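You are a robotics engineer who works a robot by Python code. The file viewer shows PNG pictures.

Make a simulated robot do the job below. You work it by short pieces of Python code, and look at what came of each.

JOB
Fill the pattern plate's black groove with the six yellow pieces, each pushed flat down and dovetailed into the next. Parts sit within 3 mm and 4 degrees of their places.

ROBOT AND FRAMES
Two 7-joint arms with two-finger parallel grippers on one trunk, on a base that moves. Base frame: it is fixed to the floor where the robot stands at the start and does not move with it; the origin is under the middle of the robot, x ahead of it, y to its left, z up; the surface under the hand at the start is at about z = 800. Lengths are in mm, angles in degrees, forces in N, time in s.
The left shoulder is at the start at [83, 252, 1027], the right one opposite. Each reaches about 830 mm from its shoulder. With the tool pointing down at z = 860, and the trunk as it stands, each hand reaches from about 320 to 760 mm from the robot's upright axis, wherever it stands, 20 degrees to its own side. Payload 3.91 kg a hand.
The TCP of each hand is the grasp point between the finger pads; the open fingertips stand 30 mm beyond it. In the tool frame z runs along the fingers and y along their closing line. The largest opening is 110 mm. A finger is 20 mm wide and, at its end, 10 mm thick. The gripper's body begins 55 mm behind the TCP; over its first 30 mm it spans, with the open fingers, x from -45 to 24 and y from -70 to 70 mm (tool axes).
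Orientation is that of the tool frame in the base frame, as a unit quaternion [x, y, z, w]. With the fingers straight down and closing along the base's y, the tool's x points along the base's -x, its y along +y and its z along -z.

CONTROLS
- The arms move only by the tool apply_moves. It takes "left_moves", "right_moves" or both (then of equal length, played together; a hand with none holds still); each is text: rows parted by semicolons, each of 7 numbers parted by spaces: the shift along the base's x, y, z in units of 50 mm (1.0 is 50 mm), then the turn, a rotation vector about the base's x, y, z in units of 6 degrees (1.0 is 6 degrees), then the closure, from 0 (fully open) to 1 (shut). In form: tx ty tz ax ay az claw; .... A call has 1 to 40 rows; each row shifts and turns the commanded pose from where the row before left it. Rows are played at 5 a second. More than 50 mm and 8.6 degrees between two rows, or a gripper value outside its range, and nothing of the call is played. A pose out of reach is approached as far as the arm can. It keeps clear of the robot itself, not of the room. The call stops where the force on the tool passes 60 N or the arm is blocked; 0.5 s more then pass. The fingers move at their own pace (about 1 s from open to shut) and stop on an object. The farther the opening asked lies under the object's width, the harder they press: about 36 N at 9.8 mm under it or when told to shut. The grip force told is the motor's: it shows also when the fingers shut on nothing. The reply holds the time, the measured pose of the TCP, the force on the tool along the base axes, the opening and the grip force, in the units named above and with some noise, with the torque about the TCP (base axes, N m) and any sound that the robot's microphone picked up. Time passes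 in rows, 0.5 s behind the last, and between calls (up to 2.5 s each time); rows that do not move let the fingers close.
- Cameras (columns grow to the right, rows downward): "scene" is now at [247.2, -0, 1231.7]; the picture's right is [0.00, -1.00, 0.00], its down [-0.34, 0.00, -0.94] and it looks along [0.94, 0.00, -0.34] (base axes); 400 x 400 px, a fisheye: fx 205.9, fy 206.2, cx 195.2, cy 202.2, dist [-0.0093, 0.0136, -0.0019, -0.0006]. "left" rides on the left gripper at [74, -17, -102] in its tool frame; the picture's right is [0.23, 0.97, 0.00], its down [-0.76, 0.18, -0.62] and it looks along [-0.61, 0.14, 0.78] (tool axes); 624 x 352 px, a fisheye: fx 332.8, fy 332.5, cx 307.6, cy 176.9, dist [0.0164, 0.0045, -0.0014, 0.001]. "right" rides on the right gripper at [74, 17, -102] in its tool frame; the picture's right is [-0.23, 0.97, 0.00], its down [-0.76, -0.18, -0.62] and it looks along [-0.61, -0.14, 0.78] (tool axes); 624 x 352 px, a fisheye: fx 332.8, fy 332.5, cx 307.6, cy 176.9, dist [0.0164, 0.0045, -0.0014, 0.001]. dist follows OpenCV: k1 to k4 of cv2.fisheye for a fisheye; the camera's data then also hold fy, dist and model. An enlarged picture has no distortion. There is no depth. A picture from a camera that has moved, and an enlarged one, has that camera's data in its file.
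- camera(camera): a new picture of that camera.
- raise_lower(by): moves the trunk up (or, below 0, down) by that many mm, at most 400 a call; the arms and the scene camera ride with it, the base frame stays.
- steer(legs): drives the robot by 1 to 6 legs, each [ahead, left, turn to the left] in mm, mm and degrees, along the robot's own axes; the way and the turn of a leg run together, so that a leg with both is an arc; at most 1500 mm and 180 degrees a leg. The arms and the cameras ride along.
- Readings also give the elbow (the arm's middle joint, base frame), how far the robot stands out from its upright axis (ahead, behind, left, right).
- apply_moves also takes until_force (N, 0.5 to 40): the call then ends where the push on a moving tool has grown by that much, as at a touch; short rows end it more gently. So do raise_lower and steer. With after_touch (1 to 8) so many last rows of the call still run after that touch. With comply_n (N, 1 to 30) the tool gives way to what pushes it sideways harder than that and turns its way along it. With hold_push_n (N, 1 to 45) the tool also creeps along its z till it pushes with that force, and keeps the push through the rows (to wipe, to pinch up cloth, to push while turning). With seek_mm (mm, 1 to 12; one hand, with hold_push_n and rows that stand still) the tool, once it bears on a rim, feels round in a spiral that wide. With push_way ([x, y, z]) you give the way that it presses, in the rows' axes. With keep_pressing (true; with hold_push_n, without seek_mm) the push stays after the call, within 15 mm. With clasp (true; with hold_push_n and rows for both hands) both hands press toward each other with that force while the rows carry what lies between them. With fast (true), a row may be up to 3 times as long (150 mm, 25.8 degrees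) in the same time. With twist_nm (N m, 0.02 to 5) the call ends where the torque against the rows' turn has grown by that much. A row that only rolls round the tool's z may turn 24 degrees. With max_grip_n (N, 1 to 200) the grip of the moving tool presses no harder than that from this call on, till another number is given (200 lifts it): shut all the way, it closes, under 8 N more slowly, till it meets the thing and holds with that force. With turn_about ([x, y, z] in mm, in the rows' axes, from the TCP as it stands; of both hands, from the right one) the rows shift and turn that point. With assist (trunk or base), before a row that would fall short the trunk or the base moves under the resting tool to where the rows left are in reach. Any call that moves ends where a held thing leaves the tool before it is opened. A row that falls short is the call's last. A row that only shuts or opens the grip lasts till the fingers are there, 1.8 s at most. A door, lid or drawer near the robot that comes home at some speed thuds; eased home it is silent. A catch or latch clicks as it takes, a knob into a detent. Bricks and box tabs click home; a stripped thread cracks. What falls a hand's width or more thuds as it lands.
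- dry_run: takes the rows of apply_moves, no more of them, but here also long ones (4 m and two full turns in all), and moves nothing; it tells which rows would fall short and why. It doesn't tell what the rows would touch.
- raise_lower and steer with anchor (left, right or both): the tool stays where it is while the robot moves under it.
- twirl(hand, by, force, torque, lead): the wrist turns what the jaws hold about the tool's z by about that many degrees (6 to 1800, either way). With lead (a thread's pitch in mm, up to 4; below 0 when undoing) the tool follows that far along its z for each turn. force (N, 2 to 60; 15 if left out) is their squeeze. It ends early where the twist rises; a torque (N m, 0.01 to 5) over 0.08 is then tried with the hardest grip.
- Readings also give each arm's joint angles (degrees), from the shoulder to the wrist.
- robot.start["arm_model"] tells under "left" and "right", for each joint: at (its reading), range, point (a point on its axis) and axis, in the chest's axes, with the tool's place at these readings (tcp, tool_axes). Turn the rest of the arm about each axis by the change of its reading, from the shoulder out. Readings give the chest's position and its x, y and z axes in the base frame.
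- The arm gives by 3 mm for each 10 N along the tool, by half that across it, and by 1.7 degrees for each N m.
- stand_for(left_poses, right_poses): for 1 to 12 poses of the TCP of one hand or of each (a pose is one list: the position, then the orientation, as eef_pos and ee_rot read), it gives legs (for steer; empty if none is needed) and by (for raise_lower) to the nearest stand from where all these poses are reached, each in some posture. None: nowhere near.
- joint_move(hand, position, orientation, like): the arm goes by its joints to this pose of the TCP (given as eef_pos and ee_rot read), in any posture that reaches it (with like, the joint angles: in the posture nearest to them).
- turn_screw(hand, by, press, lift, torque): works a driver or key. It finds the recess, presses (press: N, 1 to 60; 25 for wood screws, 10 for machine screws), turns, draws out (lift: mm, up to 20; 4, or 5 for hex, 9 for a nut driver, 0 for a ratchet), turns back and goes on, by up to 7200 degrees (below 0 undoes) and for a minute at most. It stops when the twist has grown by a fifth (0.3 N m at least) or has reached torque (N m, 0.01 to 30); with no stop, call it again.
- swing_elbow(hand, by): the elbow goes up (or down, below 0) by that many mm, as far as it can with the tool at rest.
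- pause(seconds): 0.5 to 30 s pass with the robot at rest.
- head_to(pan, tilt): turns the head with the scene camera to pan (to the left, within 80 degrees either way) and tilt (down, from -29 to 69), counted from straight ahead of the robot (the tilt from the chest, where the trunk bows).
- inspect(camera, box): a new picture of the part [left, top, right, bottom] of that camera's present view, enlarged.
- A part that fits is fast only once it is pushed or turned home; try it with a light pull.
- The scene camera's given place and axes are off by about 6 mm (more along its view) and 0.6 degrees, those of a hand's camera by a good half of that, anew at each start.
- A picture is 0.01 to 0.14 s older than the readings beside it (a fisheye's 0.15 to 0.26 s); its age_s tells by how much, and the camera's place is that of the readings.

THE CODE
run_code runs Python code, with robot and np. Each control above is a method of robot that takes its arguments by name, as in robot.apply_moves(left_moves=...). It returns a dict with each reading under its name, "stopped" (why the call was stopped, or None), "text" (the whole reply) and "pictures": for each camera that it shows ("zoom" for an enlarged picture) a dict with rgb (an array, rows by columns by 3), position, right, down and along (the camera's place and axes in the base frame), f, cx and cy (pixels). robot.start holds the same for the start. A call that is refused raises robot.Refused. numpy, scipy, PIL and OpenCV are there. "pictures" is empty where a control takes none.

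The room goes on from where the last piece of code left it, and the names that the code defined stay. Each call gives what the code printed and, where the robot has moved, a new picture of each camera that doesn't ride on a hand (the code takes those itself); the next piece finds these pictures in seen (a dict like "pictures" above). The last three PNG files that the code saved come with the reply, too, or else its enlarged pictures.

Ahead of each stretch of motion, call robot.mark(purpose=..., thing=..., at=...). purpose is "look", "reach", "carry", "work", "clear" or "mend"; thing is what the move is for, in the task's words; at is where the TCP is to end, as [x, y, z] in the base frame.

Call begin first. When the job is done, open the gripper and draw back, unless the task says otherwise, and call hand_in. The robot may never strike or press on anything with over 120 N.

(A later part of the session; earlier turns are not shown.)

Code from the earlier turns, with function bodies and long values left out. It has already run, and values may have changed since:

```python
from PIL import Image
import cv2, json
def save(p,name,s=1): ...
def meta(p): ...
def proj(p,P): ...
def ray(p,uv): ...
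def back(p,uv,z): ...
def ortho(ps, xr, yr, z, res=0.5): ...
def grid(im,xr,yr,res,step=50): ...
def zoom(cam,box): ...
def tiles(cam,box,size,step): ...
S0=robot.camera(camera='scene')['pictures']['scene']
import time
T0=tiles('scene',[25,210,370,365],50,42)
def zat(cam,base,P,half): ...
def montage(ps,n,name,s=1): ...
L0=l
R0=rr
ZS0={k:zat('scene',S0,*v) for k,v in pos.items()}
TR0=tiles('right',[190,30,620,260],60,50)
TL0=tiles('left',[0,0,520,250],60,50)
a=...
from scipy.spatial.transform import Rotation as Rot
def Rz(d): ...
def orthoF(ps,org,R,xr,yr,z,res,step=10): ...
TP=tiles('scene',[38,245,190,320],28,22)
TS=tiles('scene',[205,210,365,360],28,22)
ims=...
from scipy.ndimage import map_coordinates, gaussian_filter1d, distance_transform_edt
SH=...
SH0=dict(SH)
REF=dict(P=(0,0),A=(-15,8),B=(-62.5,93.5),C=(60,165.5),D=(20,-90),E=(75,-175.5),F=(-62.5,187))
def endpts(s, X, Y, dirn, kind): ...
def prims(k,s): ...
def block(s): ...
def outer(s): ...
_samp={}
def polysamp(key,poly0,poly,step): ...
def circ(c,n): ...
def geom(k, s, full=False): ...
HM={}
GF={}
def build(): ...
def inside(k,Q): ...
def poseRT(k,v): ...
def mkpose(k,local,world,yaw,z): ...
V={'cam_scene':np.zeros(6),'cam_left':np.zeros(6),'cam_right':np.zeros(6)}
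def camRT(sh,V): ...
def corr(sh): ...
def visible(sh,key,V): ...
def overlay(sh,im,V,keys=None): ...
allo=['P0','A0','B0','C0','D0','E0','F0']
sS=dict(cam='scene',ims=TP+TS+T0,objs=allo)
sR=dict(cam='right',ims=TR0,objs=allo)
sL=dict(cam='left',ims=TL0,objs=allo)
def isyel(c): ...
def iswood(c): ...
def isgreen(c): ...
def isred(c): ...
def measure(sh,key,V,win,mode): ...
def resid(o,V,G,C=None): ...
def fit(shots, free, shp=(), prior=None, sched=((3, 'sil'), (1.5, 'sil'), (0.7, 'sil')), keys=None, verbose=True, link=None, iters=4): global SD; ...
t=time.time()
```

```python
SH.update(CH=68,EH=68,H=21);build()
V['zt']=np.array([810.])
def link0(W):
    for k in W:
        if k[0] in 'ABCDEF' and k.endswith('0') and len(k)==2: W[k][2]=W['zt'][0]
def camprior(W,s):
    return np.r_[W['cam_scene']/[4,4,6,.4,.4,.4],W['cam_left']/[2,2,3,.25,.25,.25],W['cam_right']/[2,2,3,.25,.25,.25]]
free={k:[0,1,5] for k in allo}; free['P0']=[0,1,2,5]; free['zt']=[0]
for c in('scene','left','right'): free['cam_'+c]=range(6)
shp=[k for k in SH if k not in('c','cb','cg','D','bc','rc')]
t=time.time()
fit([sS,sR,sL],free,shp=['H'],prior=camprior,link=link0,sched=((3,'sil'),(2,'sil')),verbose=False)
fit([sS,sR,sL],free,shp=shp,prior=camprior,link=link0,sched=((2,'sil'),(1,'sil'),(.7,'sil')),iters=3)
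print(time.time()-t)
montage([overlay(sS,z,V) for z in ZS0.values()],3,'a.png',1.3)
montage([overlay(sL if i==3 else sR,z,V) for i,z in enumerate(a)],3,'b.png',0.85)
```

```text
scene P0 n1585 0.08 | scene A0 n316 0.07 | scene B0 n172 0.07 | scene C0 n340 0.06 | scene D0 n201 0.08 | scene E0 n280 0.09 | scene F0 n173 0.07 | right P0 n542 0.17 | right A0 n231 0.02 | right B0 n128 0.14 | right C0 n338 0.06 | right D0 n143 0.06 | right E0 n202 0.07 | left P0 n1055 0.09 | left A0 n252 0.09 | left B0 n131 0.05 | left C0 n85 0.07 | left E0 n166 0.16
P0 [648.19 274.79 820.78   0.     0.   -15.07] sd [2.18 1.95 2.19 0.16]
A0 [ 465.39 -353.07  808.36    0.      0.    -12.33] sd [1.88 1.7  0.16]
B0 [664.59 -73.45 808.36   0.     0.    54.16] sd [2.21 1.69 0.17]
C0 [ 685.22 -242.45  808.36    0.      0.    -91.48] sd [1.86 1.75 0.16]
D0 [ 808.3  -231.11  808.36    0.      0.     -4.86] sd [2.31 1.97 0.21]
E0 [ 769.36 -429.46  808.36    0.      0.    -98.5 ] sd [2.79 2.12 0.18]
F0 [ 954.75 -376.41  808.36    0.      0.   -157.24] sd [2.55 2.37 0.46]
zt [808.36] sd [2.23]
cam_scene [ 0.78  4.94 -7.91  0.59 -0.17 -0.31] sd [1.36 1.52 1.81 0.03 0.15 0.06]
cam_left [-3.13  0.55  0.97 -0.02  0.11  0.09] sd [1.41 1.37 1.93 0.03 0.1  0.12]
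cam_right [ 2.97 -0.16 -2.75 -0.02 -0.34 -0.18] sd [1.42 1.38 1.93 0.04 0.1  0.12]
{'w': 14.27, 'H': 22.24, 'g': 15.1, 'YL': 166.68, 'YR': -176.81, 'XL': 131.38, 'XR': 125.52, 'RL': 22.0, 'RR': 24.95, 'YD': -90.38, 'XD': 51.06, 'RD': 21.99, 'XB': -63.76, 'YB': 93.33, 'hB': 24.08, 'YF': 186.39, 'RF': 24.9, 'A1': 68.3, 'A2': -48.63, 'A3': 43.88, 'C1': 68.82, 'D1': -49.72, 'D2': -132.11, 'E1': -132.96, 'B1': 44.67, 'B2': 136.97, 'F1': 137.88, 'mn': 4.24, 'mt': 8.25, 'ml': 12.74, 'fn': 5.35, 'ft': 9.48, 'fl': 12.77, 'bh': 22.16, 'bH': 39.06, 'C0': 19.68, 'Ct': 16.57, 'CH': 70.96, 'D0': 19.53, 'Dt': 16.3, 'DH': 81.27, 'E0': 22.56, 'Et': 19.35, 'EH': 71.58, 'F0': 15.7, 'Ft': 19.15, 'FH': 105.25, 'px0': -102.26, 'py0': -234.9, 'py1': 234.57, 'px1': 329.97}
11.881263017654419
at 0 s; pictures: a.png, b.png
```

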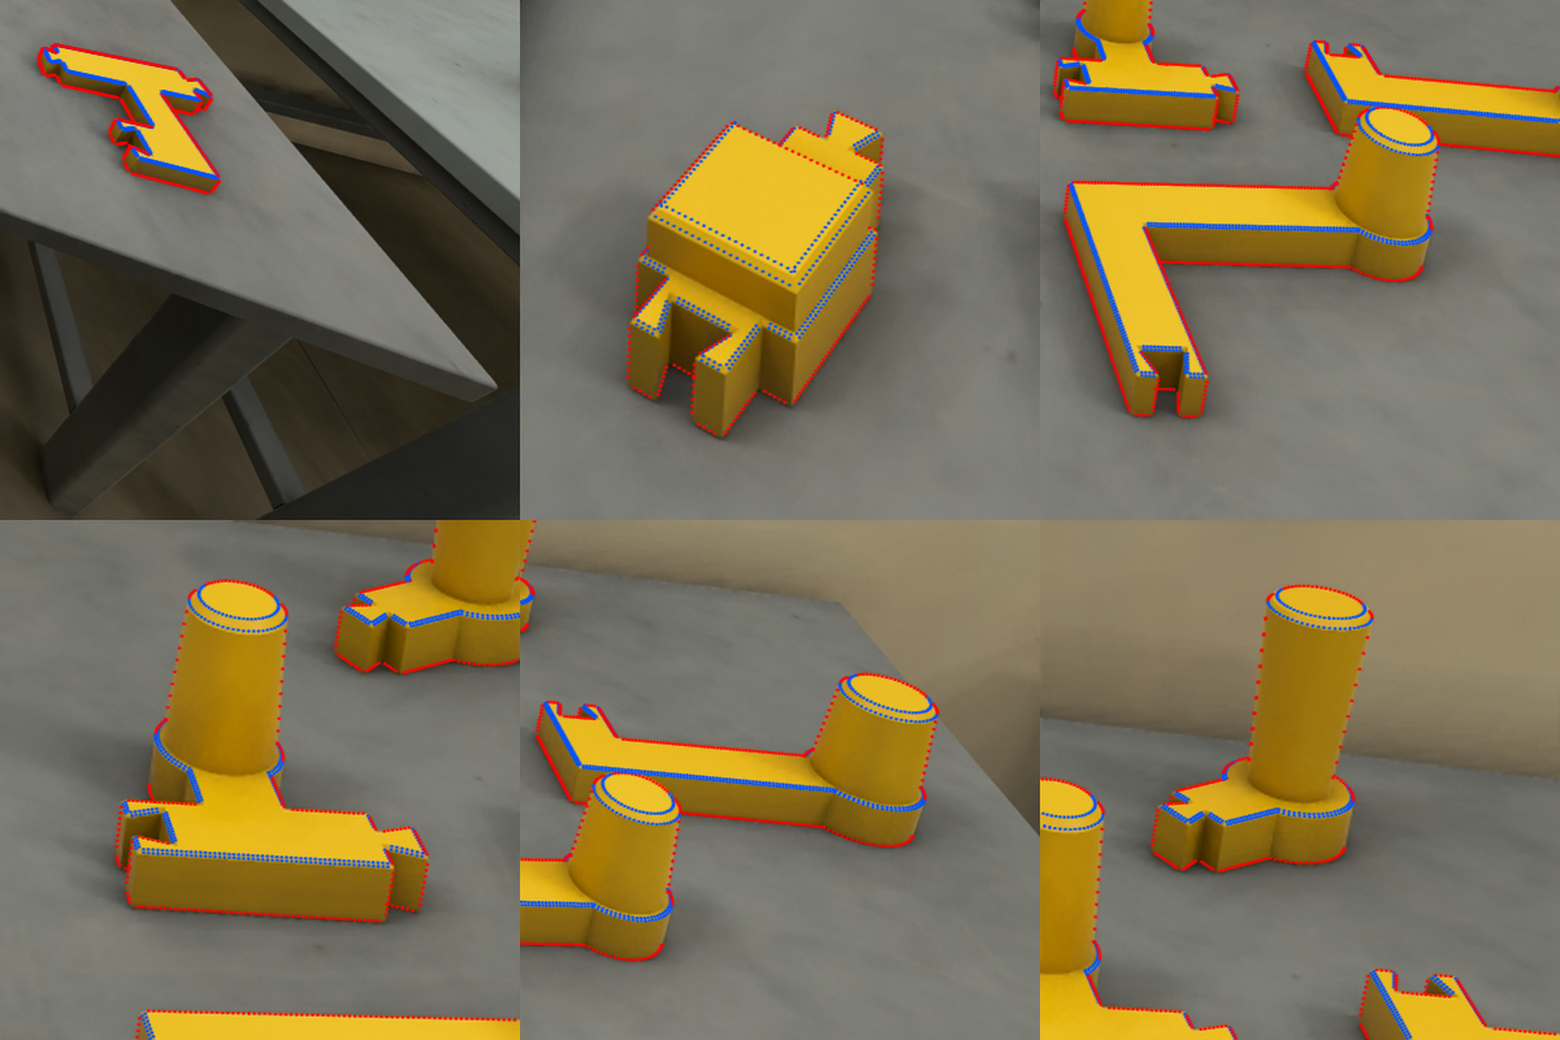

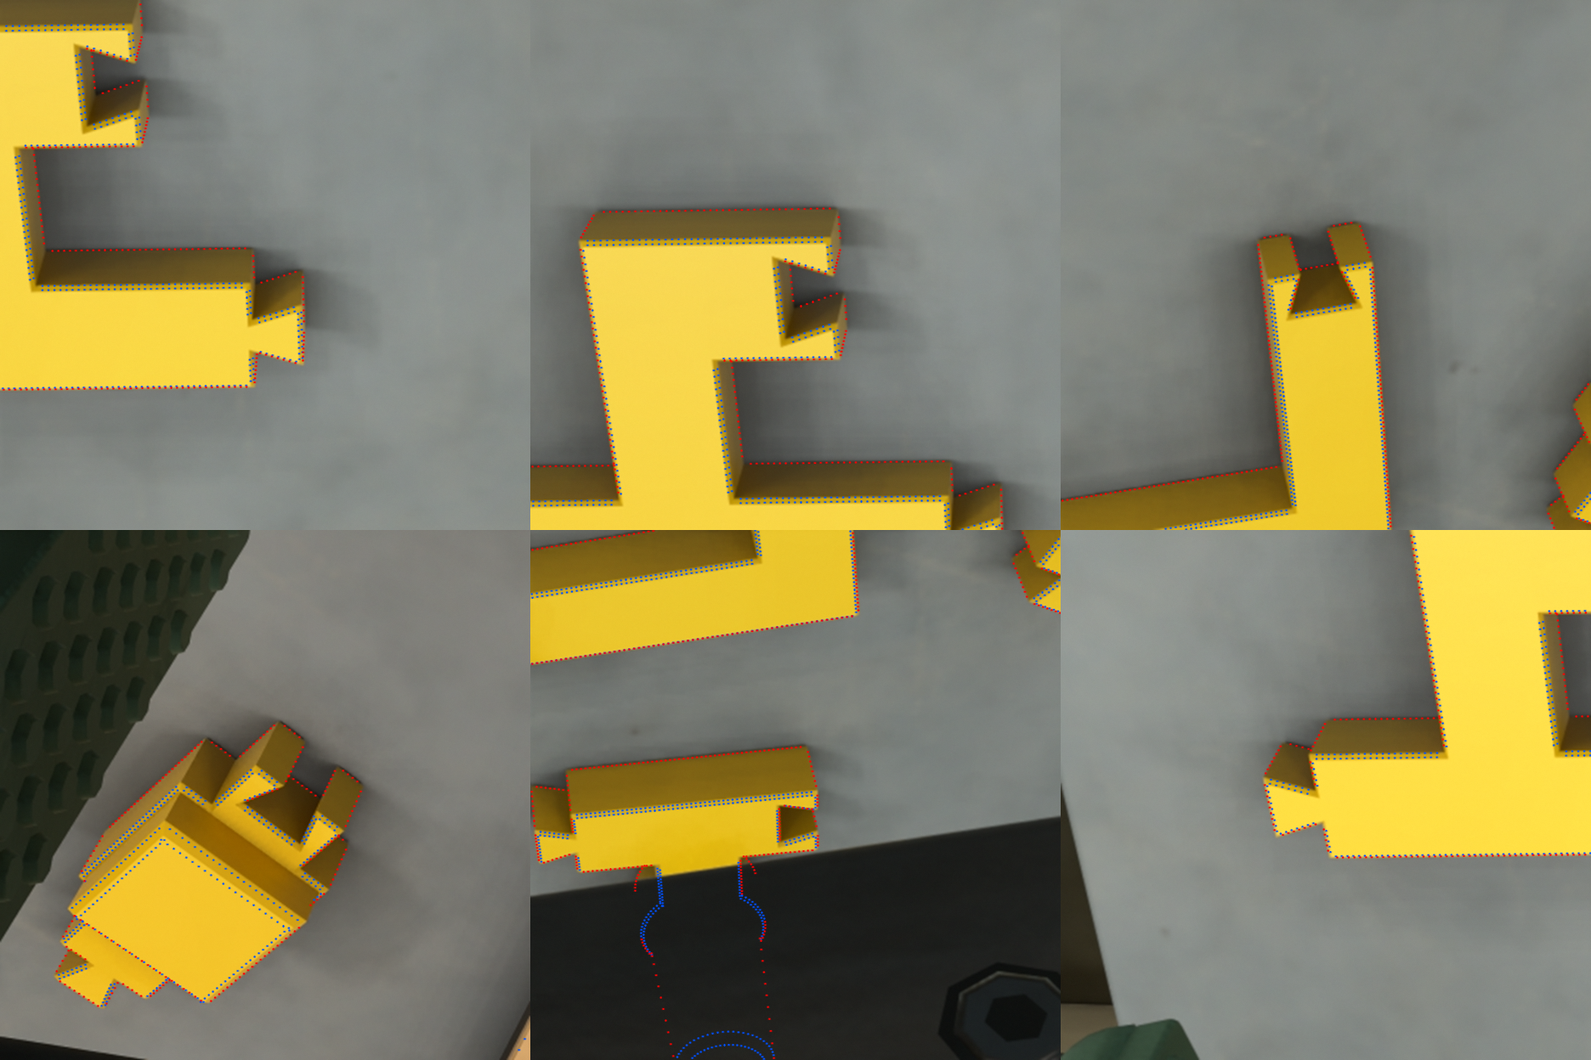

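```python
SH.update(bH=36.5,bh=22.8,bc=2.0,c=0.9);build()
fit([sS,sR,sL],free,shp=[k for k in SH if k not in('cb',)],prior=camprior,link=link0,sched=((.9,'all'),(.6,'all'),(.5,'all')),iters=3)
zs=[zat('scene',S0,P,14) for P in ([620,290,828],[630,430,828],[660,170,828])]+[zat('left',L0,P,24) for P in ([610,290,828],[660,170,828],[600,110,828])]
montage([cv2.resize(overlay(sS if i<3 else sL,z,V),(520,520)) for i,z in enumerate(zs)],3,'a.png')
def Rtool(yaw): return Rz(yaw)@np.diag([-1.,1,-1])
def quat(R): return list(Rot.from_matrix(R).as_quat().round(5))
def W(key,loc):
    R,t=poseRT(key[0],V[key]); return R@np.array(loc,float)+t
def ps(key,loc,dy): return list(W(key,loc).round(1))+quat(Rtool(V[key][5]+dy))
for nm,k,loc,dy in(('A','A',(-30,0,40),0),('B','B',(-63.7,93.3,45),0),('C','C',(60,166.7,40),0),('D','D',(51,-90.4,70),0),('E','E',(70,-176.8,40),0),('F','F',(-63.7,186.4,90),90)):
    p1,p2=ps(k+'0',loc,dy),ps('P0',loc,dy); print(nm,np.round(p1[:3]),np.round(p2[:3]))
    for h in('left','right'):
        for lab,pp in(('pick',[p1]),('both',[p1,p2])):
            try: r=robot.stand_for(**{h+'_poses':[[float(x) for x in p] for p in pp]}); print('  ',h,lab,r['text'].replace('\n',' '))
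            except robot.Refused as e: print(e)
```

```text
scene P0 n2474 0.07 | scene A0 n876 0.07 | scene B0 n532 0.09 | scene C0 n899 0.09 | scene D0 n582 0.13 | scene E0 n678 0.09 | scene F0 n364 0.13 | right P0 n1116 0.08 | right A0 n694 0.10 | right B0 n388 0.07 | right C0 n853 0.06 | right D0 n327 0.08 | right E0 n511 0.08 | left P0 n1692 0.05 | left A0 n801 0.09 | left B0 n509 0.10 | left C0 n257 0.09 | left E0 n397 0.10
P0 [650.52 276.71 820.37   0.     0.   -15.09] sd [2.18 1.95 2.19 0.16]
A0 [ 467.55 -354.25  806.58    0.      0.    -12.31] sd [1.88 1.68 0.16]
B0 [668.4  -73.16 806.58   0.     0.    54.19] sd [2.2  1.68 0.16]
C0 [ 687.68 -242.91  806.58    0.      0.    -91.49] sd [1.84 1.75 0.16]
D0 [ 812.43 -231.34  806.58    0.      0.     -4.86] sd [2.28 1.96 0.18]
E0 [ 773.95 -430.93  806.58    0.      0.    -98.55] sd [2.77 2.1  0.16]
F0 [ 959.37 -377.27  806.58    0.      0.   -157.15] sd [2.49 2.34 0.33]
zt [806.58] sd [2.21]
cam_scene [ 0.36  4.47 -7.69  0.63 -0.19 -0.28] sd [1.36 1.51 1.8  0.02 0.15 0.05]
cam_left [-2.67  1.37  0.98 -0.08  0.15  0.09] sd [1.4  1.37 1.92 0.02 0.1  0.12]
cam_right [ 2.14 -0.85 -2.22 -0.21 -0.29 -0.17] sd [1.42 1.38 1.92 0.02 0.1  0.12]
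{'w': 14.55, 'H': 22.25, 'c': 1.16, 'g': 15.03, 'cg': 0.92, 'D': 6.63, 'YL': 167.58, 'YR': -177.44, 'XL': 131.92, 'XR': 126.09, 'RL': 22.34, 'RR': 25.32, 'YD': -90.72, 'XD': 51.21, 'RD': 22.35, 'XB': -64.06, 'YB': 93.7, 'hB': 24.35, 'YF': 187.25, 'RF': 25.27, 'A1': 68.74, 'A2': -49.0, 'A3': 44.07, 'C1': 69.22, 'D1': -49.82, 'D2': -132.81, 'E1': -133.25, 'B1': 44.56, 'B2': 137.74, 'F1': 138.14, 'mn': 4.74, 'mt': 8.36, 'ml': 12.77, 'fn': 5.4, 'ft': 9.12, 'fl': 12.77, 'bh': 22.9, 'bH': 37.93, 'bc': 2.33, 'rc': 3.4, 'C0': 19.52, 'Ct': 17.1, 'CH': 71.59, 'D0': 19.28, 'Dt': 17.13, 'DH': 81.46, 'E0': 22.28, 'Et': 20.1, 'EH': 71.58, 'F0': 15.48, 'Ft': 19.8, 'FH': 105.59, 'px0': -102.67, 'py0': -235.82, 'py1': 235.97, 'px1': 329.96}
A [ 451. -359.  847.] [622. 284. 860.]
   left pick legs: [[75.0, -225.0, 0.0]] by: 0.0
   left both legs: [[75.0, -150.0, 0.0], [0.0, 0.0, -15.0]] by: 0.0
   right pick legs: [] by: 0.0
   right both legs: [[225.0, 150.0, 0.0]] by: 0.0
B [668. -74. 852.] [613. 383. 865.]
   left pick legs: [[150.0, -75.0, 0.0]] by: 0.0
   left both legs: [[150.0, -75.0, 0.0]] by: 0.0
   right pick legs: [[150.0, 0.0, 0.0]] by: 0.0
   right both legs: [[225.0, 225.0, 0.0]] by: 0.0
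C [ 689. -243.  847.] [752. 422. 860.]
   left pick legs: [[150.0, -150.0, 0.0], [0.0, 0.0, -15.0]] by: 0.0
   left both legs: [[225.0, -75.0, 0.0], [0.0, 0.0, -15.0]] by: 0.0
   right pick legs: [[150.0, 0.0, 0.0]] by: 0.0
   right both legs: [[300.0, 375.0, 0.0]] by: 0.0
D [ 843. -234.  877.] [676. 176. 890.]
   left pick legs: [[300.0, -75.0, 0.0], [0.0, 0.0, -30.0]] by: 0.0
   left both legs: [[150.0, -75.0, 0.0], [0.0, 0.0, -60.0]] by: 0.0
   right pick legs: [[300.0, 0.0, 0.0]] by: 0.0
   right both legs: [[300.0, 75.0, 0.0]] by: 0.0
E [ 773. -426.  847.] [672.  88. 860.]
   left pick legs: [[150.0, -150.0, 0.0], [0.0, 0.0, -60.0]] by: 0.0
   left both legs: [[150.0, -150.0, 0.0], [0.0, 0.0, -60.0]] by: 0.0
   right pick legs: [[225.0, 0.0, 0.0]] by: 0.0
   right both legs: [[225.0, 0.0, 0.0]] by: 0.0
F [ 960. -376.  897.] [638. 473. 910.]
   left pick legs: [[225.0, -75.0, 0.0], [0.0, 0.0, -90.0]] by: 100.0
   left both legs: [[225.0, -75.0, 0.0], [0.0, 0.0, -60.0]] by: 0.0
   right pick legs: [[300.0, -75.0, 0.0], [0.0, 0.0, 15.0]] by: 100.0
   right both legs: [[300.0, 150.0, 0.0], [0.0, 0.0, 30.0]] by: 0.0
at 0 s; pictures: scene, a.png
```

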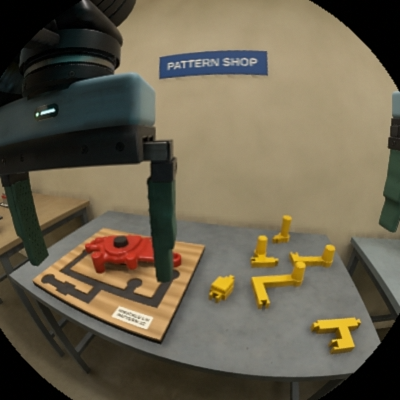

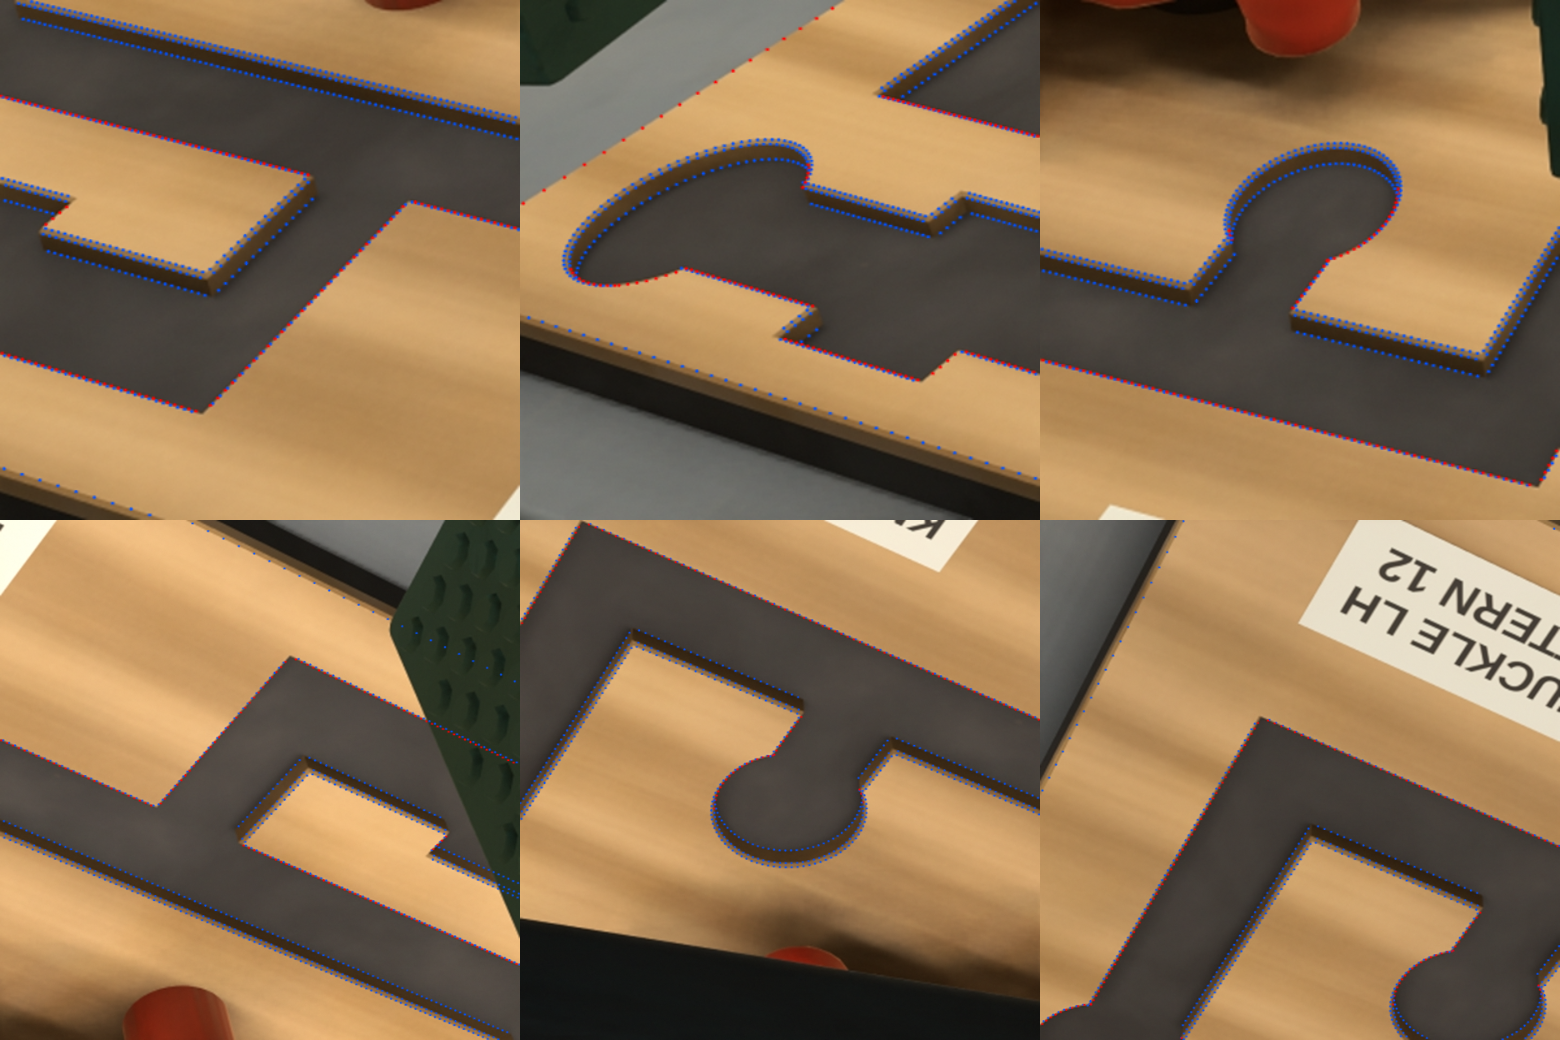

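```python
AM=robot.start['arm_model']
def fk(h,q):
    m=AM[h]; R=np.eye(3);t=np.zeros(3);pts=[]
    for i in range(7):
        p=np.array(m['point'][i]);a=np.array(m['axis'][i]);a/=np.linalg.norm(a); pts.append(R@p+t)
        Ri=Rot.from_rotvec(a*np.radians(q[i]-m['at'][i])).as_matrix(); t=t+R@(p-Ri@p); R=R@Ri
    return R@np.array(m['tcp'])+t,R@np.array(m['tool_axes']).T,np.array(pts)
for h in('left','right'):
    q=np.array(AM[h]['at']); 
    print(h,[ (e,round(np.linalg.norm(np.subtract(*fk(h,np.r_[q[:3],e,q[4:]])[2][[5,1]])))) for e in (2,20,30,40,60,100,130,144)])
def tri(obs):
    A=np.zeros((3,3));b=np.zeros(3)
    for c,d in obs: M=np.eye(3)-np.outer(d,d);A+=M;b+=M@c
    return np.linalg.solve(A,b)
def oray(sh,px):
    P=np.array([1080-.75*px[1],560-.75*px[0],812.]); d=sh['R'].T@(P-sh['t']); R,t=camRT(sh,V); d=R@d; return t,d/np.linalg.norm(d)
Rp,tp=poseRT('P',V['P0'])
for nm,a1,a2 in(('core top',(334,172),(262,218)),('post r',(439,329),(383,361))):
    print(nm,Rp.T@(tri([oray(sS,a1),oray(sR,a2)])-tp))
def toolpose(sh):
    # tool pose from nominal camera pose
    sg=1 if sh['cam']=='left' else -1
    camRT(sh,V); return sh['R'],sh['t']
fz=[]
for cam,B,e in(('left',L0,robot.start['left_eef_pos']),('right',R0,robot.start['right_eef_pos'])):
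    for sg in(-1,1):
        z=zat(cam,B,np.array(e)+[0,sg*57,-24],45); fz.append(z)
montage(fz,2,'a.png')
```

```text
left [(2, 641), (20, 641), (30, 634), (40, 622), (60, 584), (100, 458), (130, 326), (144, 256)]
right [(2, 641), (20, 641), (30, 634), (40, 622), (60, 584), (100, 458), (130, 326), (144, 256)]
core top [138.03518638  -0.96135989  91.57319667]
post r [ 91.66834524 -64.96125922  70.3569113 ]
at 0 s; pictures: a.png
```

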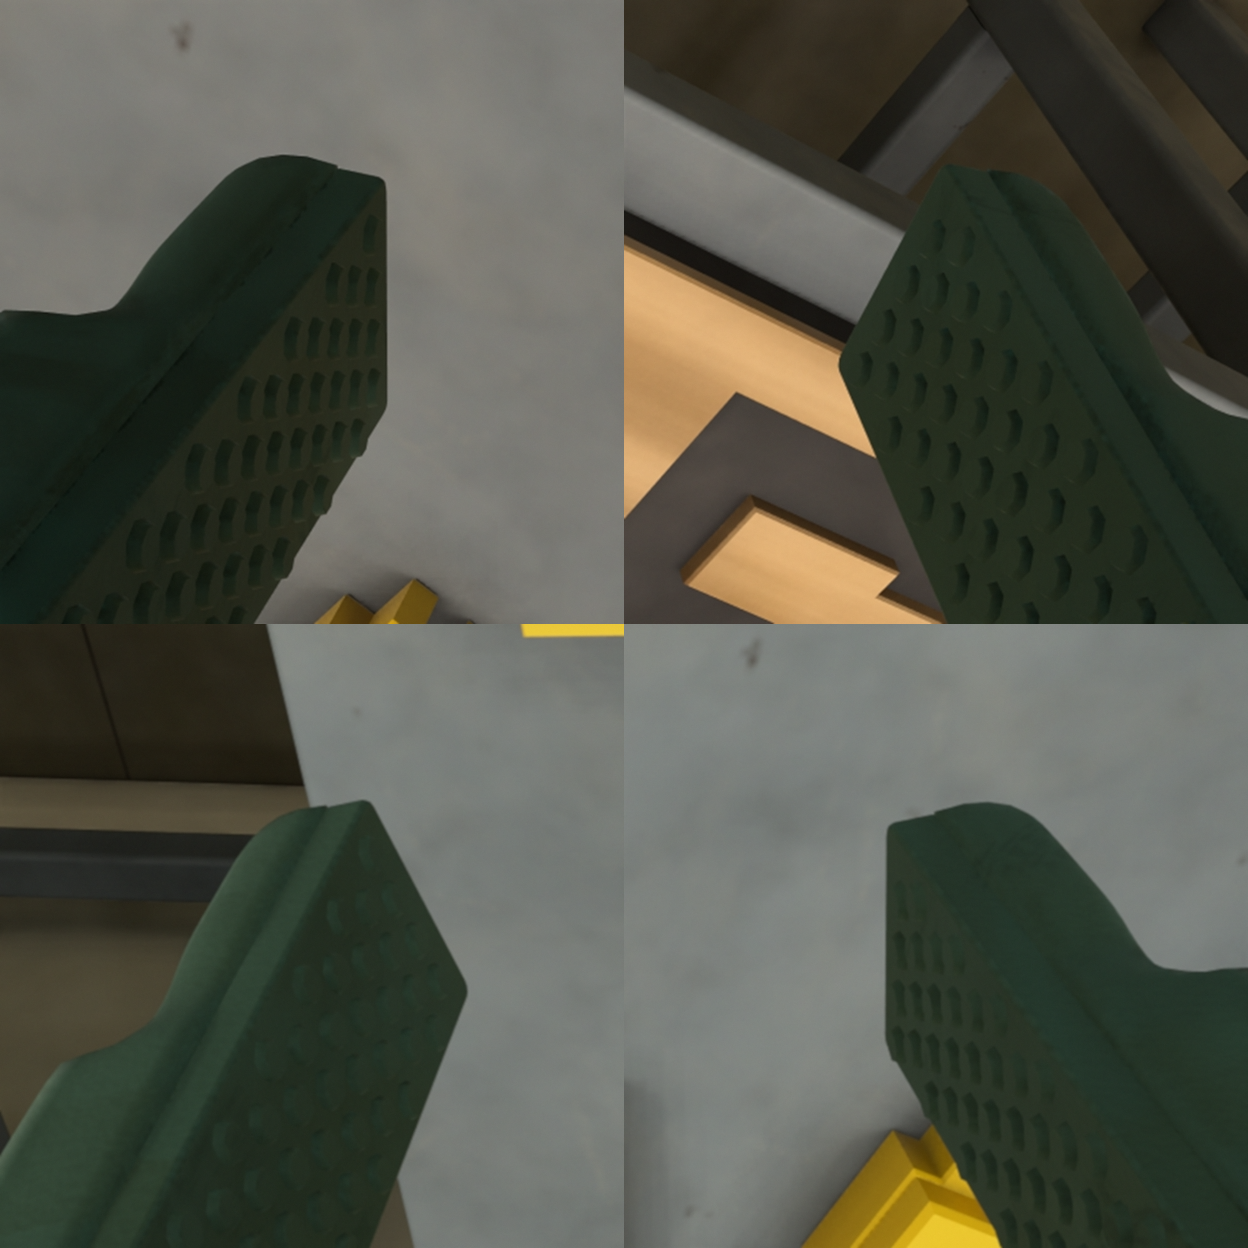

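```python
ST=robot.start
def tpose(r,h): return np.array(r[h+'_eef_pos'],float),Rot.from_quat(r[h+'_ee_rot']).as_matrix()
MNT={}
for h,sh in(('left',sL),('right',sR)):
    p,R=tpose(ST,h); print(h,R.T@(sh['t']-p)); print((R.T@sh['R']).T.round(4))
print(robot.camera(camera='right').keys())
px=[[(386,179),(387,408)],[(322,163),(214,364)],[(369,174),(469,368)],[(263,201),(261,419)]]
for i,z in enumerate(fz):
    h='left' if i<2 else 'right'; sh=sL if i<2 else sR; p,R=tpose(ST,h); Rc,tc=camRT(sh,V)
    for uv in px[i]:
        d=R.T@Rc@np.array([(uv[0]-z['cx'])/z['f'],(uv[1]-z['cy'])/z['f'],1]); c=R.T@(tc-p)
        print(h,(c+d*(30-c[2])/d[2]).round(2))
```

```text
left [  72.43266013  -16.36013468 -102.46733987]
[[ 0.2263  0.9741 -0.0003]
 [-0.7615  0.1767 -0.6236]
 [-0.6073  0.1413  0.7818]]
right [  74.89665      18.         -101.74999665]
[[-0.2284  0.9736  0.0003]
 [-0.7626 -0.1787 -0.6217]
 [-0.6052 -0.1422  0.7832]]
dict_keys(['stopped', 'text', 'taken', 'pictures'])
left [  7.96 -56.94  30.  ]
left [-11.41 -56.97  30.  ]
left [ 7.79 54.91 30.  ]
left [-11.65  54.86  30.  ]
right [  8.66 -51.1   30.  ]
right [-10.77 -51.24  30.  ]
right [ 8.49 59.05 30.  ]
right [-10.53  58.99  30.  ]
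at 0 s; pictures: none, as the robot has not moved
```

```python
def mountR(h):
    sg=1 if h=='left' else -1
    al=np.array([-0.6062,0.1418*sg,0.7825]);al/=np.linalg.norm(al); r=np.array([0.1418*sg,0.6062,0]);r/=np.linalg.norm(r); return np.c_[r,np.cross(al,r),al]
MNT={'left':(np.array([74,-17.3,-102.]),mountR('left')),'right':(np.array([74,17.3,-102.]),mountR('right'))}
def tool_of(p,h='right'):
    U,_,Wt=np.linalg.svd(np.c_[p['right'],p['down'],p['along']]); R=U@Wt@MNT[h][1].T; return p['position']-R@MNT[h][0],R
def now(h='right'): return tool_of(robot.camera(camera=h)['pictures'][h],h)
V['fin']=np.array([0.4,9.65])
def finres(Wv):
    out=[]
    for i,z in enumerate(fz):
        h='left' if i<2 else 'right'; e=Wv['cam_'+h]; c=MNT[h][0]+MNT[h][1]@e[:3]; R=MNT[h][1]@Rot.from_rotvec(np.radians(e[3:])).as_matrix()
        for j,uv in enumerate(px[i]):
            d=R@np.array([(uv[0]-z['cx'])/z['f'],(uv[1]-z['cy'])/z['f'],1]); q=c+d*(30-c[2])/d[2]
            out+=[q[0]-(1-2*j)*Wv['fin'][1],q[1]-(2*(i%2)-1)*(55+Wv['fin'][0])]
    return np.array(out)
def prior1(Wv,s): return np.r_[camprior(Wv,s),finres(Wv)/0.4,(Wv['fin'][0]-0.4)/0.4]
free['fin']=[0,1]
SH.update(c=1.0,cg=1.0,D=6.5);build()
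fit([sS,sR,sL],free,shp=shp,prior=prior1,link=link0,sched=((1,'sil'),(.7,'sil')),iters=3)
print(finres(V).round(2))
def rows_txt(rows): return '; '.join(' '.join('%.5f'%x for x in r) for r in rows)
def smooth_path(pts,rad=45):
    pts=[np.array(p,float) for p in pts]; out=[pts[0]]
    for i in range(1,len(pts)-1):
        a,b,c=pts[i-1:i+2]; la,lc=np.linalg.norm(a-b),np.linalg.norm(c-b)
        p0=b+(a-b)/la*min(rad,la*0.5); p2=b+(c-b)/lc*min(rad,lc*0.5)
        out+=[(1-t)**2*p0+2*t*(1-t)*b+t*t*p2 for t in np.linspace(0,1,12)]
    out.append(pts[-1]); return np.array(out)
def plan(p0,R0,pts,R1,c0,c1,v=42,n=None,dyaw=None,rot=(0,1),cl=(0,0.7),rad=60):
    path=smooth_path([p0]+list(pts),rad); s=np.r_[0,np.cumsum(np.linalg.norm(np.diff(path,axis=0),axis=1)+1e-9)]; L=s[-1]
    D=R1@R0.T; y=np.degrees(np.arctan2(D[1,0]-D[0,1],D[0,0]+D[1,1]))
    if dyaw is not None: y+=360*round((dyaw-y)/360)
    rest=Rot.from_matrix(D@Rz(-y)).as_rotvec()
    N=n or 2
    while True:
        t=np.linspace(0,1,N+1); a=min(0.5,2.5/N); tt=np.linspace(0,1,401); sp=np.clip(np.minimum(tt,1-tt)/a,0,1); f=np.interp(t,tt,np.cumsum(sp)/sp.sum())
        P=np.stack([np.interp(f*L,s,path[:,i]) for i in range(3)],1)
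        g=np.clip((f-rot[0])/(rot[1]-rot[0]),0,1); g=0.6*g+0.4*g*g*(3-2*g)
        Rs=[Rot.from_rotvec(rest*x).as_matrix()@Rz(y*x) for x in g]
        dr=np.array([np.degrees(Rot.from_matrix(Rs[i+1]@Rs[i].T).as_rotvec()) for i in range(N)]); dp=np.diff(P,axis=0)
        if n or (np.linalg.norm(dp,axis=1).max()<=v and np.linalg.norm(dr,axis=1).max()<=8.3): break
        N+=1
    c=c0+(c1-c0)*np.clip((t[1:]-cl[0])/(cl[1]-cl[0]),0,1)
    return np.c_[dp/50,dr/6,c]
def claw(gap): return 1-gap/110
p,R=now(); pl,Rl=now('left'); print(p,pl)
gA=W('A0',(-32,0,39.5)); print(gA)
rr_=plan(p,R,[gA+[0,0,130],gA+[0,0,45]],Rtool(V['A0'][5]),0,claw(52))
rl_=plan(pl,Rl,[[330,360,1120]],Rtool(40),0,0,n=len(rr_))
print(len(rr_)); print(robot.dry_run(left_moves=rows_txt(rl_),right_moves=rows_txt(rr_))['text'])
```

```text
scene P0 n1590 0.09 | scene A0 n315 0.06 | scene B0 n174 0.06 | scene C0 n340 0.06 | scene D0 n202 0.07 | scene E0 n280 0.06 | scene F0 n162 0.07 | right P0 n693 0.10 | right A0 n230 0.04 | right B0 n128 0.06 | right C0 n342 0.04 | right D0 n143 0.06 | right E0 n201 0.04 | left P0 n1055 0.12 | left A0 n252 0.07 | left B0 n129 0.06 | left C0 n84 0.10 | left E0 n167 0.04
P0 [658.38 280.55 812.36   0.     0.   -15.44] sd [0.91 0.59 1.24 0.06]
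A0 [ 468.32 -360.71  797.81    0.      0.    -12.71] sd [0.73 0.45 0.07]
B0 [676.47 -75.8  797.81   0.     0.    53.74] sd [1.01 0.39 0.09]
C0 [ 690.11 -247.31  797.81    0.      0.    -91.82] sd [0.75 0.42 0.07]
D0 [ 819.98 -236.01  797.81    0.      0.     -5.21] sd [1.05 0.57 0.14]
E0 [ 783.13 -439.68  797.81    0.      0.    -98.95] sd [1.27 0.66 0.09]
F0 [ 966.67 -384.64  797.81    0.      0.   -157.58] sd [1.23 0.87 0.43]
zt [797.81] sd [1.26]
cam_scene [-1.26  5.85 -8.52  0.64  0.15 -0.17] sd [0.27 0.69 0.73 0.02 0.06 0.03]
cam_left [-0.24  1.68  1.72 -0.08 -0.09  0.37] sd [0.22 0.23 0.98 0.03 0.04 0.04]
cam_right [-0.94 -1.97 -3.   -0.24 -0.51  0.1 ] sd [0.22 0.22 0.97 0.03 0.05 0.04]
fin [0.37 9.63] sd [0.34 0.15]
{'w': 14.58, 'H': 23.01, 'g': 15.27, 'YL': 170.56, 'YR': -180.66, 'XL': 134.46, 'XR': 128.5, 'RL': 22.5, 'RR': 25.48, 'YD': -92.38, 'XD': 52.21, 'RD': 22.48, 'XB': -65.21, 'YB': 95.38, 'hB': 24.64, 'YF': 190.54, 'RF': 25.45, 'A1': 69.83, 'A2': -49.67, 'A3': 44.85, 'C1': 70.58, 'D1': -50.72, 'D2': -135.1, 'E1': -135.89, 'B1': 45.6, 'B2': 140.14, 'F1': 140.72, 'mn': 4.26, 'mt': 8.43, 'ml': 13.03, 'fn': 5.5, 'ft': 9.71, 'fl': 13.07, 'bh': 22.71, 'bH': 39.58, 'C0': 20.14, 'Ct': 16.94, 'CH': 73.02, 'D0': 19.97, 'Dt': 16.74, 'DH': 83.53, 'E0': 23.1, 'Et': 19.82, 'EH': 73.51, 'F0': 16.09, 'Ft': 19.64, 'FH': 108.0, 'px0': -104.47, 'py0': -240.03, 'py1': 240.07, 'px1': 329.96}
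[ 0.52 -0.13  0.57 -0.24 -0.13  0.17 -0.14  0.02  0.17  0.33 -0.05  0.06 -0.6  -0.03 -0.41 -0.18]
[ 355.97582684 -243.65400252 1192.86423358] [ 358.20773212   84.19054071 1160.25972655]
[ 449.97815077 -364.77413031  837.31090564]
11
left hand would fall short: row 8, 9, 10 (row 8: joint 1, 6 at its end (1 is at the shoulder); short by 31.0 mm and 5.0 degrees; another posture of the arm reaches the last pose; with assist the robot looks for a place from which the rows are in reach)
at 0 s; pictures: scene
```

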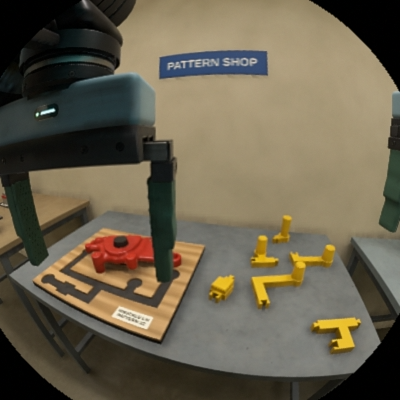

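```python
hov=np.array([450,-362,893.])
rr_=plan(p,R,[hov+[0,0,85],hov],Rtool(V['A0'][5]),0,claw(52))
for tgt,yaw in(([400,380,1080],0),([380,400,1050],0),([330,400,1030],0),([300,420,1020],20),([420,380,1120],0),([380,400,1050],40)):
    rl_=plan(pl,Rl,[tgt],Rtool(yaw),0,0,n=len(rr_))
    print(tgt,yaw,np.linalg.norm(rl_[:,:3],axis=1).max().round(2),robot.dry_run(left_moves=rows_txt(rl_),right_moves=rows_txt(rr_)))
```

```text
[400, 380, 1080] 0 0.73 {'stopped': None, 'text': 'every row is in reach', 'every row is in reach': '', 'pictures': {}}
[380, 400, 1050] 0 0.79 {'stopped': None, 'text': 'every row is in reach', 'every row is in reach': '', 'pictures': {}}
[330, 400, 1030] 0 0.81 {'stopped': None, 'text': 'left hand would fall short: row 10 (row 10: joint 1, 6 at its end (1 is at the shoulder); short by 20.0 mm and 0.0 degrees; another posture of the arm reaches the last pose; with assist the robot looks for a place from which the rows are in reach)', 'left hand would fall short': 'row 10 (row 10: joint 1, 6 at its end (1 is at the shoulder); short by 20.0 mm and 0.0 degrees; another posture of the arm reaches the last pose; with assist the robot looks for a place from which the rows are in reach)', 'pictures': {}}
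[300, 420, 1020] 20 0.87 {'stopped': None, 'text': 'left hand would fall short: row 9, 10, 11 (row 9: joint 1, 6 at its end (1 is at the shoulder); short by 37.0 mm and 2.0 degrees; another posture of the arm reaches the last pose; with assist the robot looks for a place from which the rows are in reach)', 'left hand would fall short': 'row 9, 10, 11 (row 9: joint 1, 6 at its end (1 is at the shoulder); short by 37.0 mm and 2.0 degrees; another posture of the arm reaches the last pose; with assist the robot looks for a place from which the rows are in reach)', 'pictures': {}}
[420, 380, 1120] 0 0.72 {'stopped': None, 'text': 'left hand would fall short: row 8, 9, 10 (row 8: joint 1, 6 at its end (1 is at the shoulder); short by 18.0 mm and 0.0 degrees; another posture of the arm reaches the last pose; with assist the robot looks for a place from which the rows are in reach)', 'left hand would fall short': 'row 8, 9, 10 (row 8: joint 1, 6 at its end (1 is at the shoulder); short by 18.0 mm and 0.0 degrees; another posture of the arm reaches the last pose; with assist the robot looks for a place from which the rows are in reach)', 'pictures': {}}
[380, 400, 1050] 40 0.79 {'stopped': None, 'text': 'every row is in reach', 'every row is in reach': '', 'pictures': {}}
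at 0 s; pictures: scene
```

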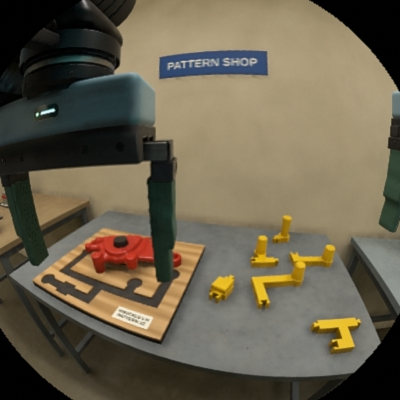

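```python
LOG=[]
def rep(r,h='right'):
    p,R=now(h); LOG.append((r,p,R)); pr,Rr=tpose(r,h)
    print('t',r['clock'],'stop',r['stopped'],'| read',pr,'cam-derived',p.round(2),'rot',np.degrees(Rot.from_matrix(R@np.diag([-1,1,-1])).as_euler('zyx')).round(2),'dR',np.degrees(Rot.from_matrix(Rr@R.T).as_rotvec()).round(2))
    print('  F',r[h+'_force'],'M',r[h+'_moment'],'gap',r[h+'_finger_gap'],r[h+'_finger_force'],'q',r[h+'_joint angles'],'elb',r[h+'_elbow'],'chest',r['chest position'])
    ex={k:v for k,v in r.items() if k not in ST}
    if ex: print('  ',ex)
rl_=plan(pl,Rl,[[380,420,1050]],Rtool(25),0,0,n=len(rr_))
d=robot.dry_run(left_moves=rows_txt(rl_),right_moves=rows_txt(rr_))['text']; print(d)
assert d.startswith('every')
robot.mark(purpose='reach',thing='yellow T-shaped piece',at=[float(x) for x in hov])
r=robot.apply_moves(left_moves=rows_txt(rl_),right_moves=rows_txt(rr_)); rep(r); print(r['text'])
def shot(objs,cam='right',box=(40,0,590,260),size=90,step=76):
    b=robot.camera(camera=cam)['pictures'][cam]; ims=[]; h,w=b['rgb'].shape[:2]
    nu=int(np.ceil((box[2]-box[0]-size)/step))+1; nv=int(np.ceil((box[3]-box[1]-size)/step))+1
    for u in np.linspace(box[0],box[2]-size,nu):
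        for v in np.linspace(box[1],box[3]-size,nv): ims.append(zoom(cam,[u,v,u+size,v+size]))
    print('shot',len(ims),'pos spread',np.ptp([q['position'] for q in ims],axis=0).round(2),np.ptp([q['along'] for q in ims],axis=0).round(4))
    sh=dict(cam=cam,ims=ims,objs=list(objs),base=b); camRT(sh,V); return sh
def view(sh,name,keys=None,s=2.4):
    b=sh['base']; h,w=b['rgb'].shape[:2]; big=dict(b,f=b['f']*s,fy=b['fy']*s,cx=(b['cx']+.5)*s-.5,cy=(b['cy']+.5)*s-.5)
    im=cv2.resize(b['rgb'].astype('uint8'),None,fx=s,fy=s,interpolation=cv2.INTER_CUBIC); H,Wd=im.shape[:2]
    U,Vv=np.meshgrid(np.arange(Wd),np.arange(H)); d=ray(dict(big,right=np.array([1.,0,0]),down=np.array([0,1.,0]),along=np.array([0,0,1.])),np.stack([U,Vv],-1)); x=(d[...,:2]/np.maximum(d[...,2:],1e-3)).astype('float32')
    for p in sh['ims']:
        uv=x*np.float32(p['f'])+np.float32([p['cx'],p['cy']]); hh,ww=p['rgb'].shape[:2]; m=(uv[...,0]>1)&(uv[...,0]<ww-2)&(uv[...,1]>1)&(uv[...,1]<hh-2)
        im[m]=cv2.remap(p['rgb'].astype('uint8'),uv[...,0],uv[...,1],cv2.INTER_LINEAR)[m]
    big['rgb']=im; out=overlay(sh,big,V,keys) if keys!=[] else im
    Image.fromarray(out).save(name)
s1=shot(['A0']); view(s1,'a.png')
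```

```text
left hand would fall short: row 10 (row 10: joint 1, 6 at its end (1 is at the shoulder); short by 25.0 mm and 1.0 degrees; another posture of the arm reaches the last pose; with assist the robot looks for a place from which the rows are in reach)
Traceback (most recent call last):
  File "code14", line 11, in <module>
    assert d.startswith('every')
           ~~~~~~~~~~~~^^^^^^^^^
AssertionError
at 0 s; pictures: scene
```

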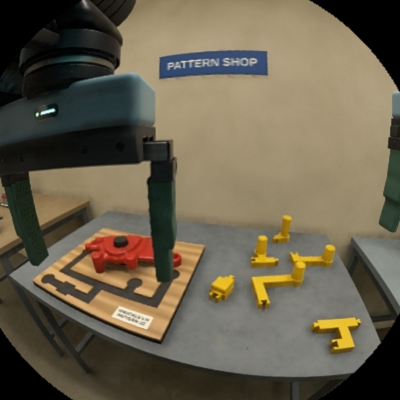

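```python
def shot(objs,cam='right',box=(40,0,590,260),size=90,step=76):
    b=robot.camera(camera=cam)['pictures'][cam]; ims=[]; h,w=b['rgb'].shape[:2]
    nu=int(np.ceil((box[2]-box[0]-size)/step))+1; nv=int(np.ceil((box[3]-box[1]-size)/step))+1
    for u in np.linspace(box[0],box[2]-size,nu):
        for v in np.linspace(box[1],box[3]-size,nv): ims.append(zoom(cam,[u,v,u+size,v+size]))
    print('shot',len(ims),'pos spread',np.ptp([q['position'] for q in ims],axis=0).round(2),np.ptp([q['along'] for q in ims],axis=0).round(4))
    sh=dict(cam=cam,ims=ims,objs=list(objs),base=b); camRT(sh,V); return sh
def view(sh,name,keys=None,s=2.4):
    b=sh['base']; h,w=b['rgb'].shape[:2]; big=dict(b,f=b['f']*s,fy=b['fy']*s,cx=(b['cx']+.5)*s-.5,cy=(b['cy']+.5)*s-.5)
    im=cv2.resize(b['rgb'].astype('uint8'),None,fx=s,fy=s,interpolation=cv2.INTER_CUBIC); H,Wd=im.shape[:2]
    U,Vv=np.meshgrid(np.arange(Wd),np.arange(H)); d=ray(dict(big,right=np.array([1.,0,0]),down=np.array([0,1.,0]),along=np.array([0,0,1.])),np.stack([U,Vv],-1)); x=(d[...,:2]/np.maximum(d[...,2:],1e-3)).astype('float32')
    for p in sh['ims']:
        uv=x*np.float32(p['f'])+np.float32([p['cx'],p['cy']]); hh,ww=p['rgb'].shape[:2]; m=(uv[...,0]>1)&(uv[...,0]<ww-2)&(uv[...,1]>1)&(uv[...,1]<hh-2)
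        im[m]=cv2.remap(p['rgb'].astype('uint8'),uv[...,0],uv[...,1],cv2.INTER_LINEAR)[m]
    big['rgb']=im; out=overlay(sh,big,V,keys) if keys!=[] else im
    if sh['cam']!='scene': out=out[:int(275*s)]
    Image.fromarray(out).save(name)
for tgt in([420,400,1050],[400,380,1060],[380,400,1050]):
    rl_=plan(pl,Rl,[tgt],Rl,0,0,n=len(rr_))
    d=robot.dry_run(left_moves=rows_txt(rl_),right_moves=rows_txt(rr_))['text']
    if d.startswith('every'): break
print(tgt,d); assert d.startswith('every')
robot.mark(purpose='reach',thing='yellow T-shaped piece',at=[float(x) for x in hov])
r=robot.apply_moves(left_moves=rows_txt(rl_),right_moves=rows_txt(rr_)); rep(r); print(r['text'])
s1=shot(['A0']); view(s1,'a.png')
```

```text
[420, 400, 1050] every row is in reach
t 2.6 stop None | read [ 450.5 -363.   892.8] cam-derived [ 450.54 -361.9   891.53] rot [-12.42   0.17   0.12] dR [ 0.01 -0.07 -0.1 ]
  F [1.1, 0.2, 0.6] M [0.02, 0.0, 0.01] gap 52.0 0.0 q [1.0, 121.0, 29.2, 116.4, -69.6, 72.3, -128.1] elb [205.3, -527.0, 1168.3] chest [64.9, 0.2, 1038.4]
   {"left joints allow a turn about the tool's z of": [30.0, -310.0], "right joints allow a turn about the tool's z of": [310.0, -40.0]}
clock: 2.6
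left_eef_pos: [418.8, 399.3, 1051.5]
left_ee_rot: [0.0, 1.0, -0.002, -0.001]
left_force: [-0.5, -0.1, -0.3]
left_moment: [0.0, -0.01, 0.02]
left_finger_gap: 110.0
left_finger_force: 0.0
left_joint angles: [157.1, 71.6, -90.4, 108.0, -69.0, 115.5, -138.8]
left_elbow: [195.2, 558.9, 1101.3]
right_eef_pos: [450.5, -363.0, 892.8]
right_ee_rot: [0.109, 0.994, 0.001, -0.001]
right_force: [1.1, 0.2, 0.6]
right_moment: [0.02, 0.0, 0.01]
right_finger_gap: 52.0
right_finger_force: 0.0
right_joint angles: [1.0, 121.0, 29.2, 116.4, -69.6, 72.3, -128.1]
right_elbow: [205.3, -527.0, 1168.3]
left joints allow a turn about the tool's z of: [30.0, -310.0]
right joints allow a turn about the tool's z of: [310.0, -40.0]
trunk travel left (down, up): [-287.0, 227.0]
robot x, y, heading: [-2.4, 2.8, -0.1]
stands out: [504.0, 317.0, 626.0, 610.0]
chest position: [64.9, 0.2, 1038.4]
chest axes: [[0.8265, 0.0, -0.563], [0.0, 1.0, 0.0], [0.563, 0.0, 0.8265]]
head pan, tilt: [0.0, 20.1]
shot 32 pos spread [0. 0. 0.] [0. 0. 0.]
at 3 s; pictures: scene, a.png
```

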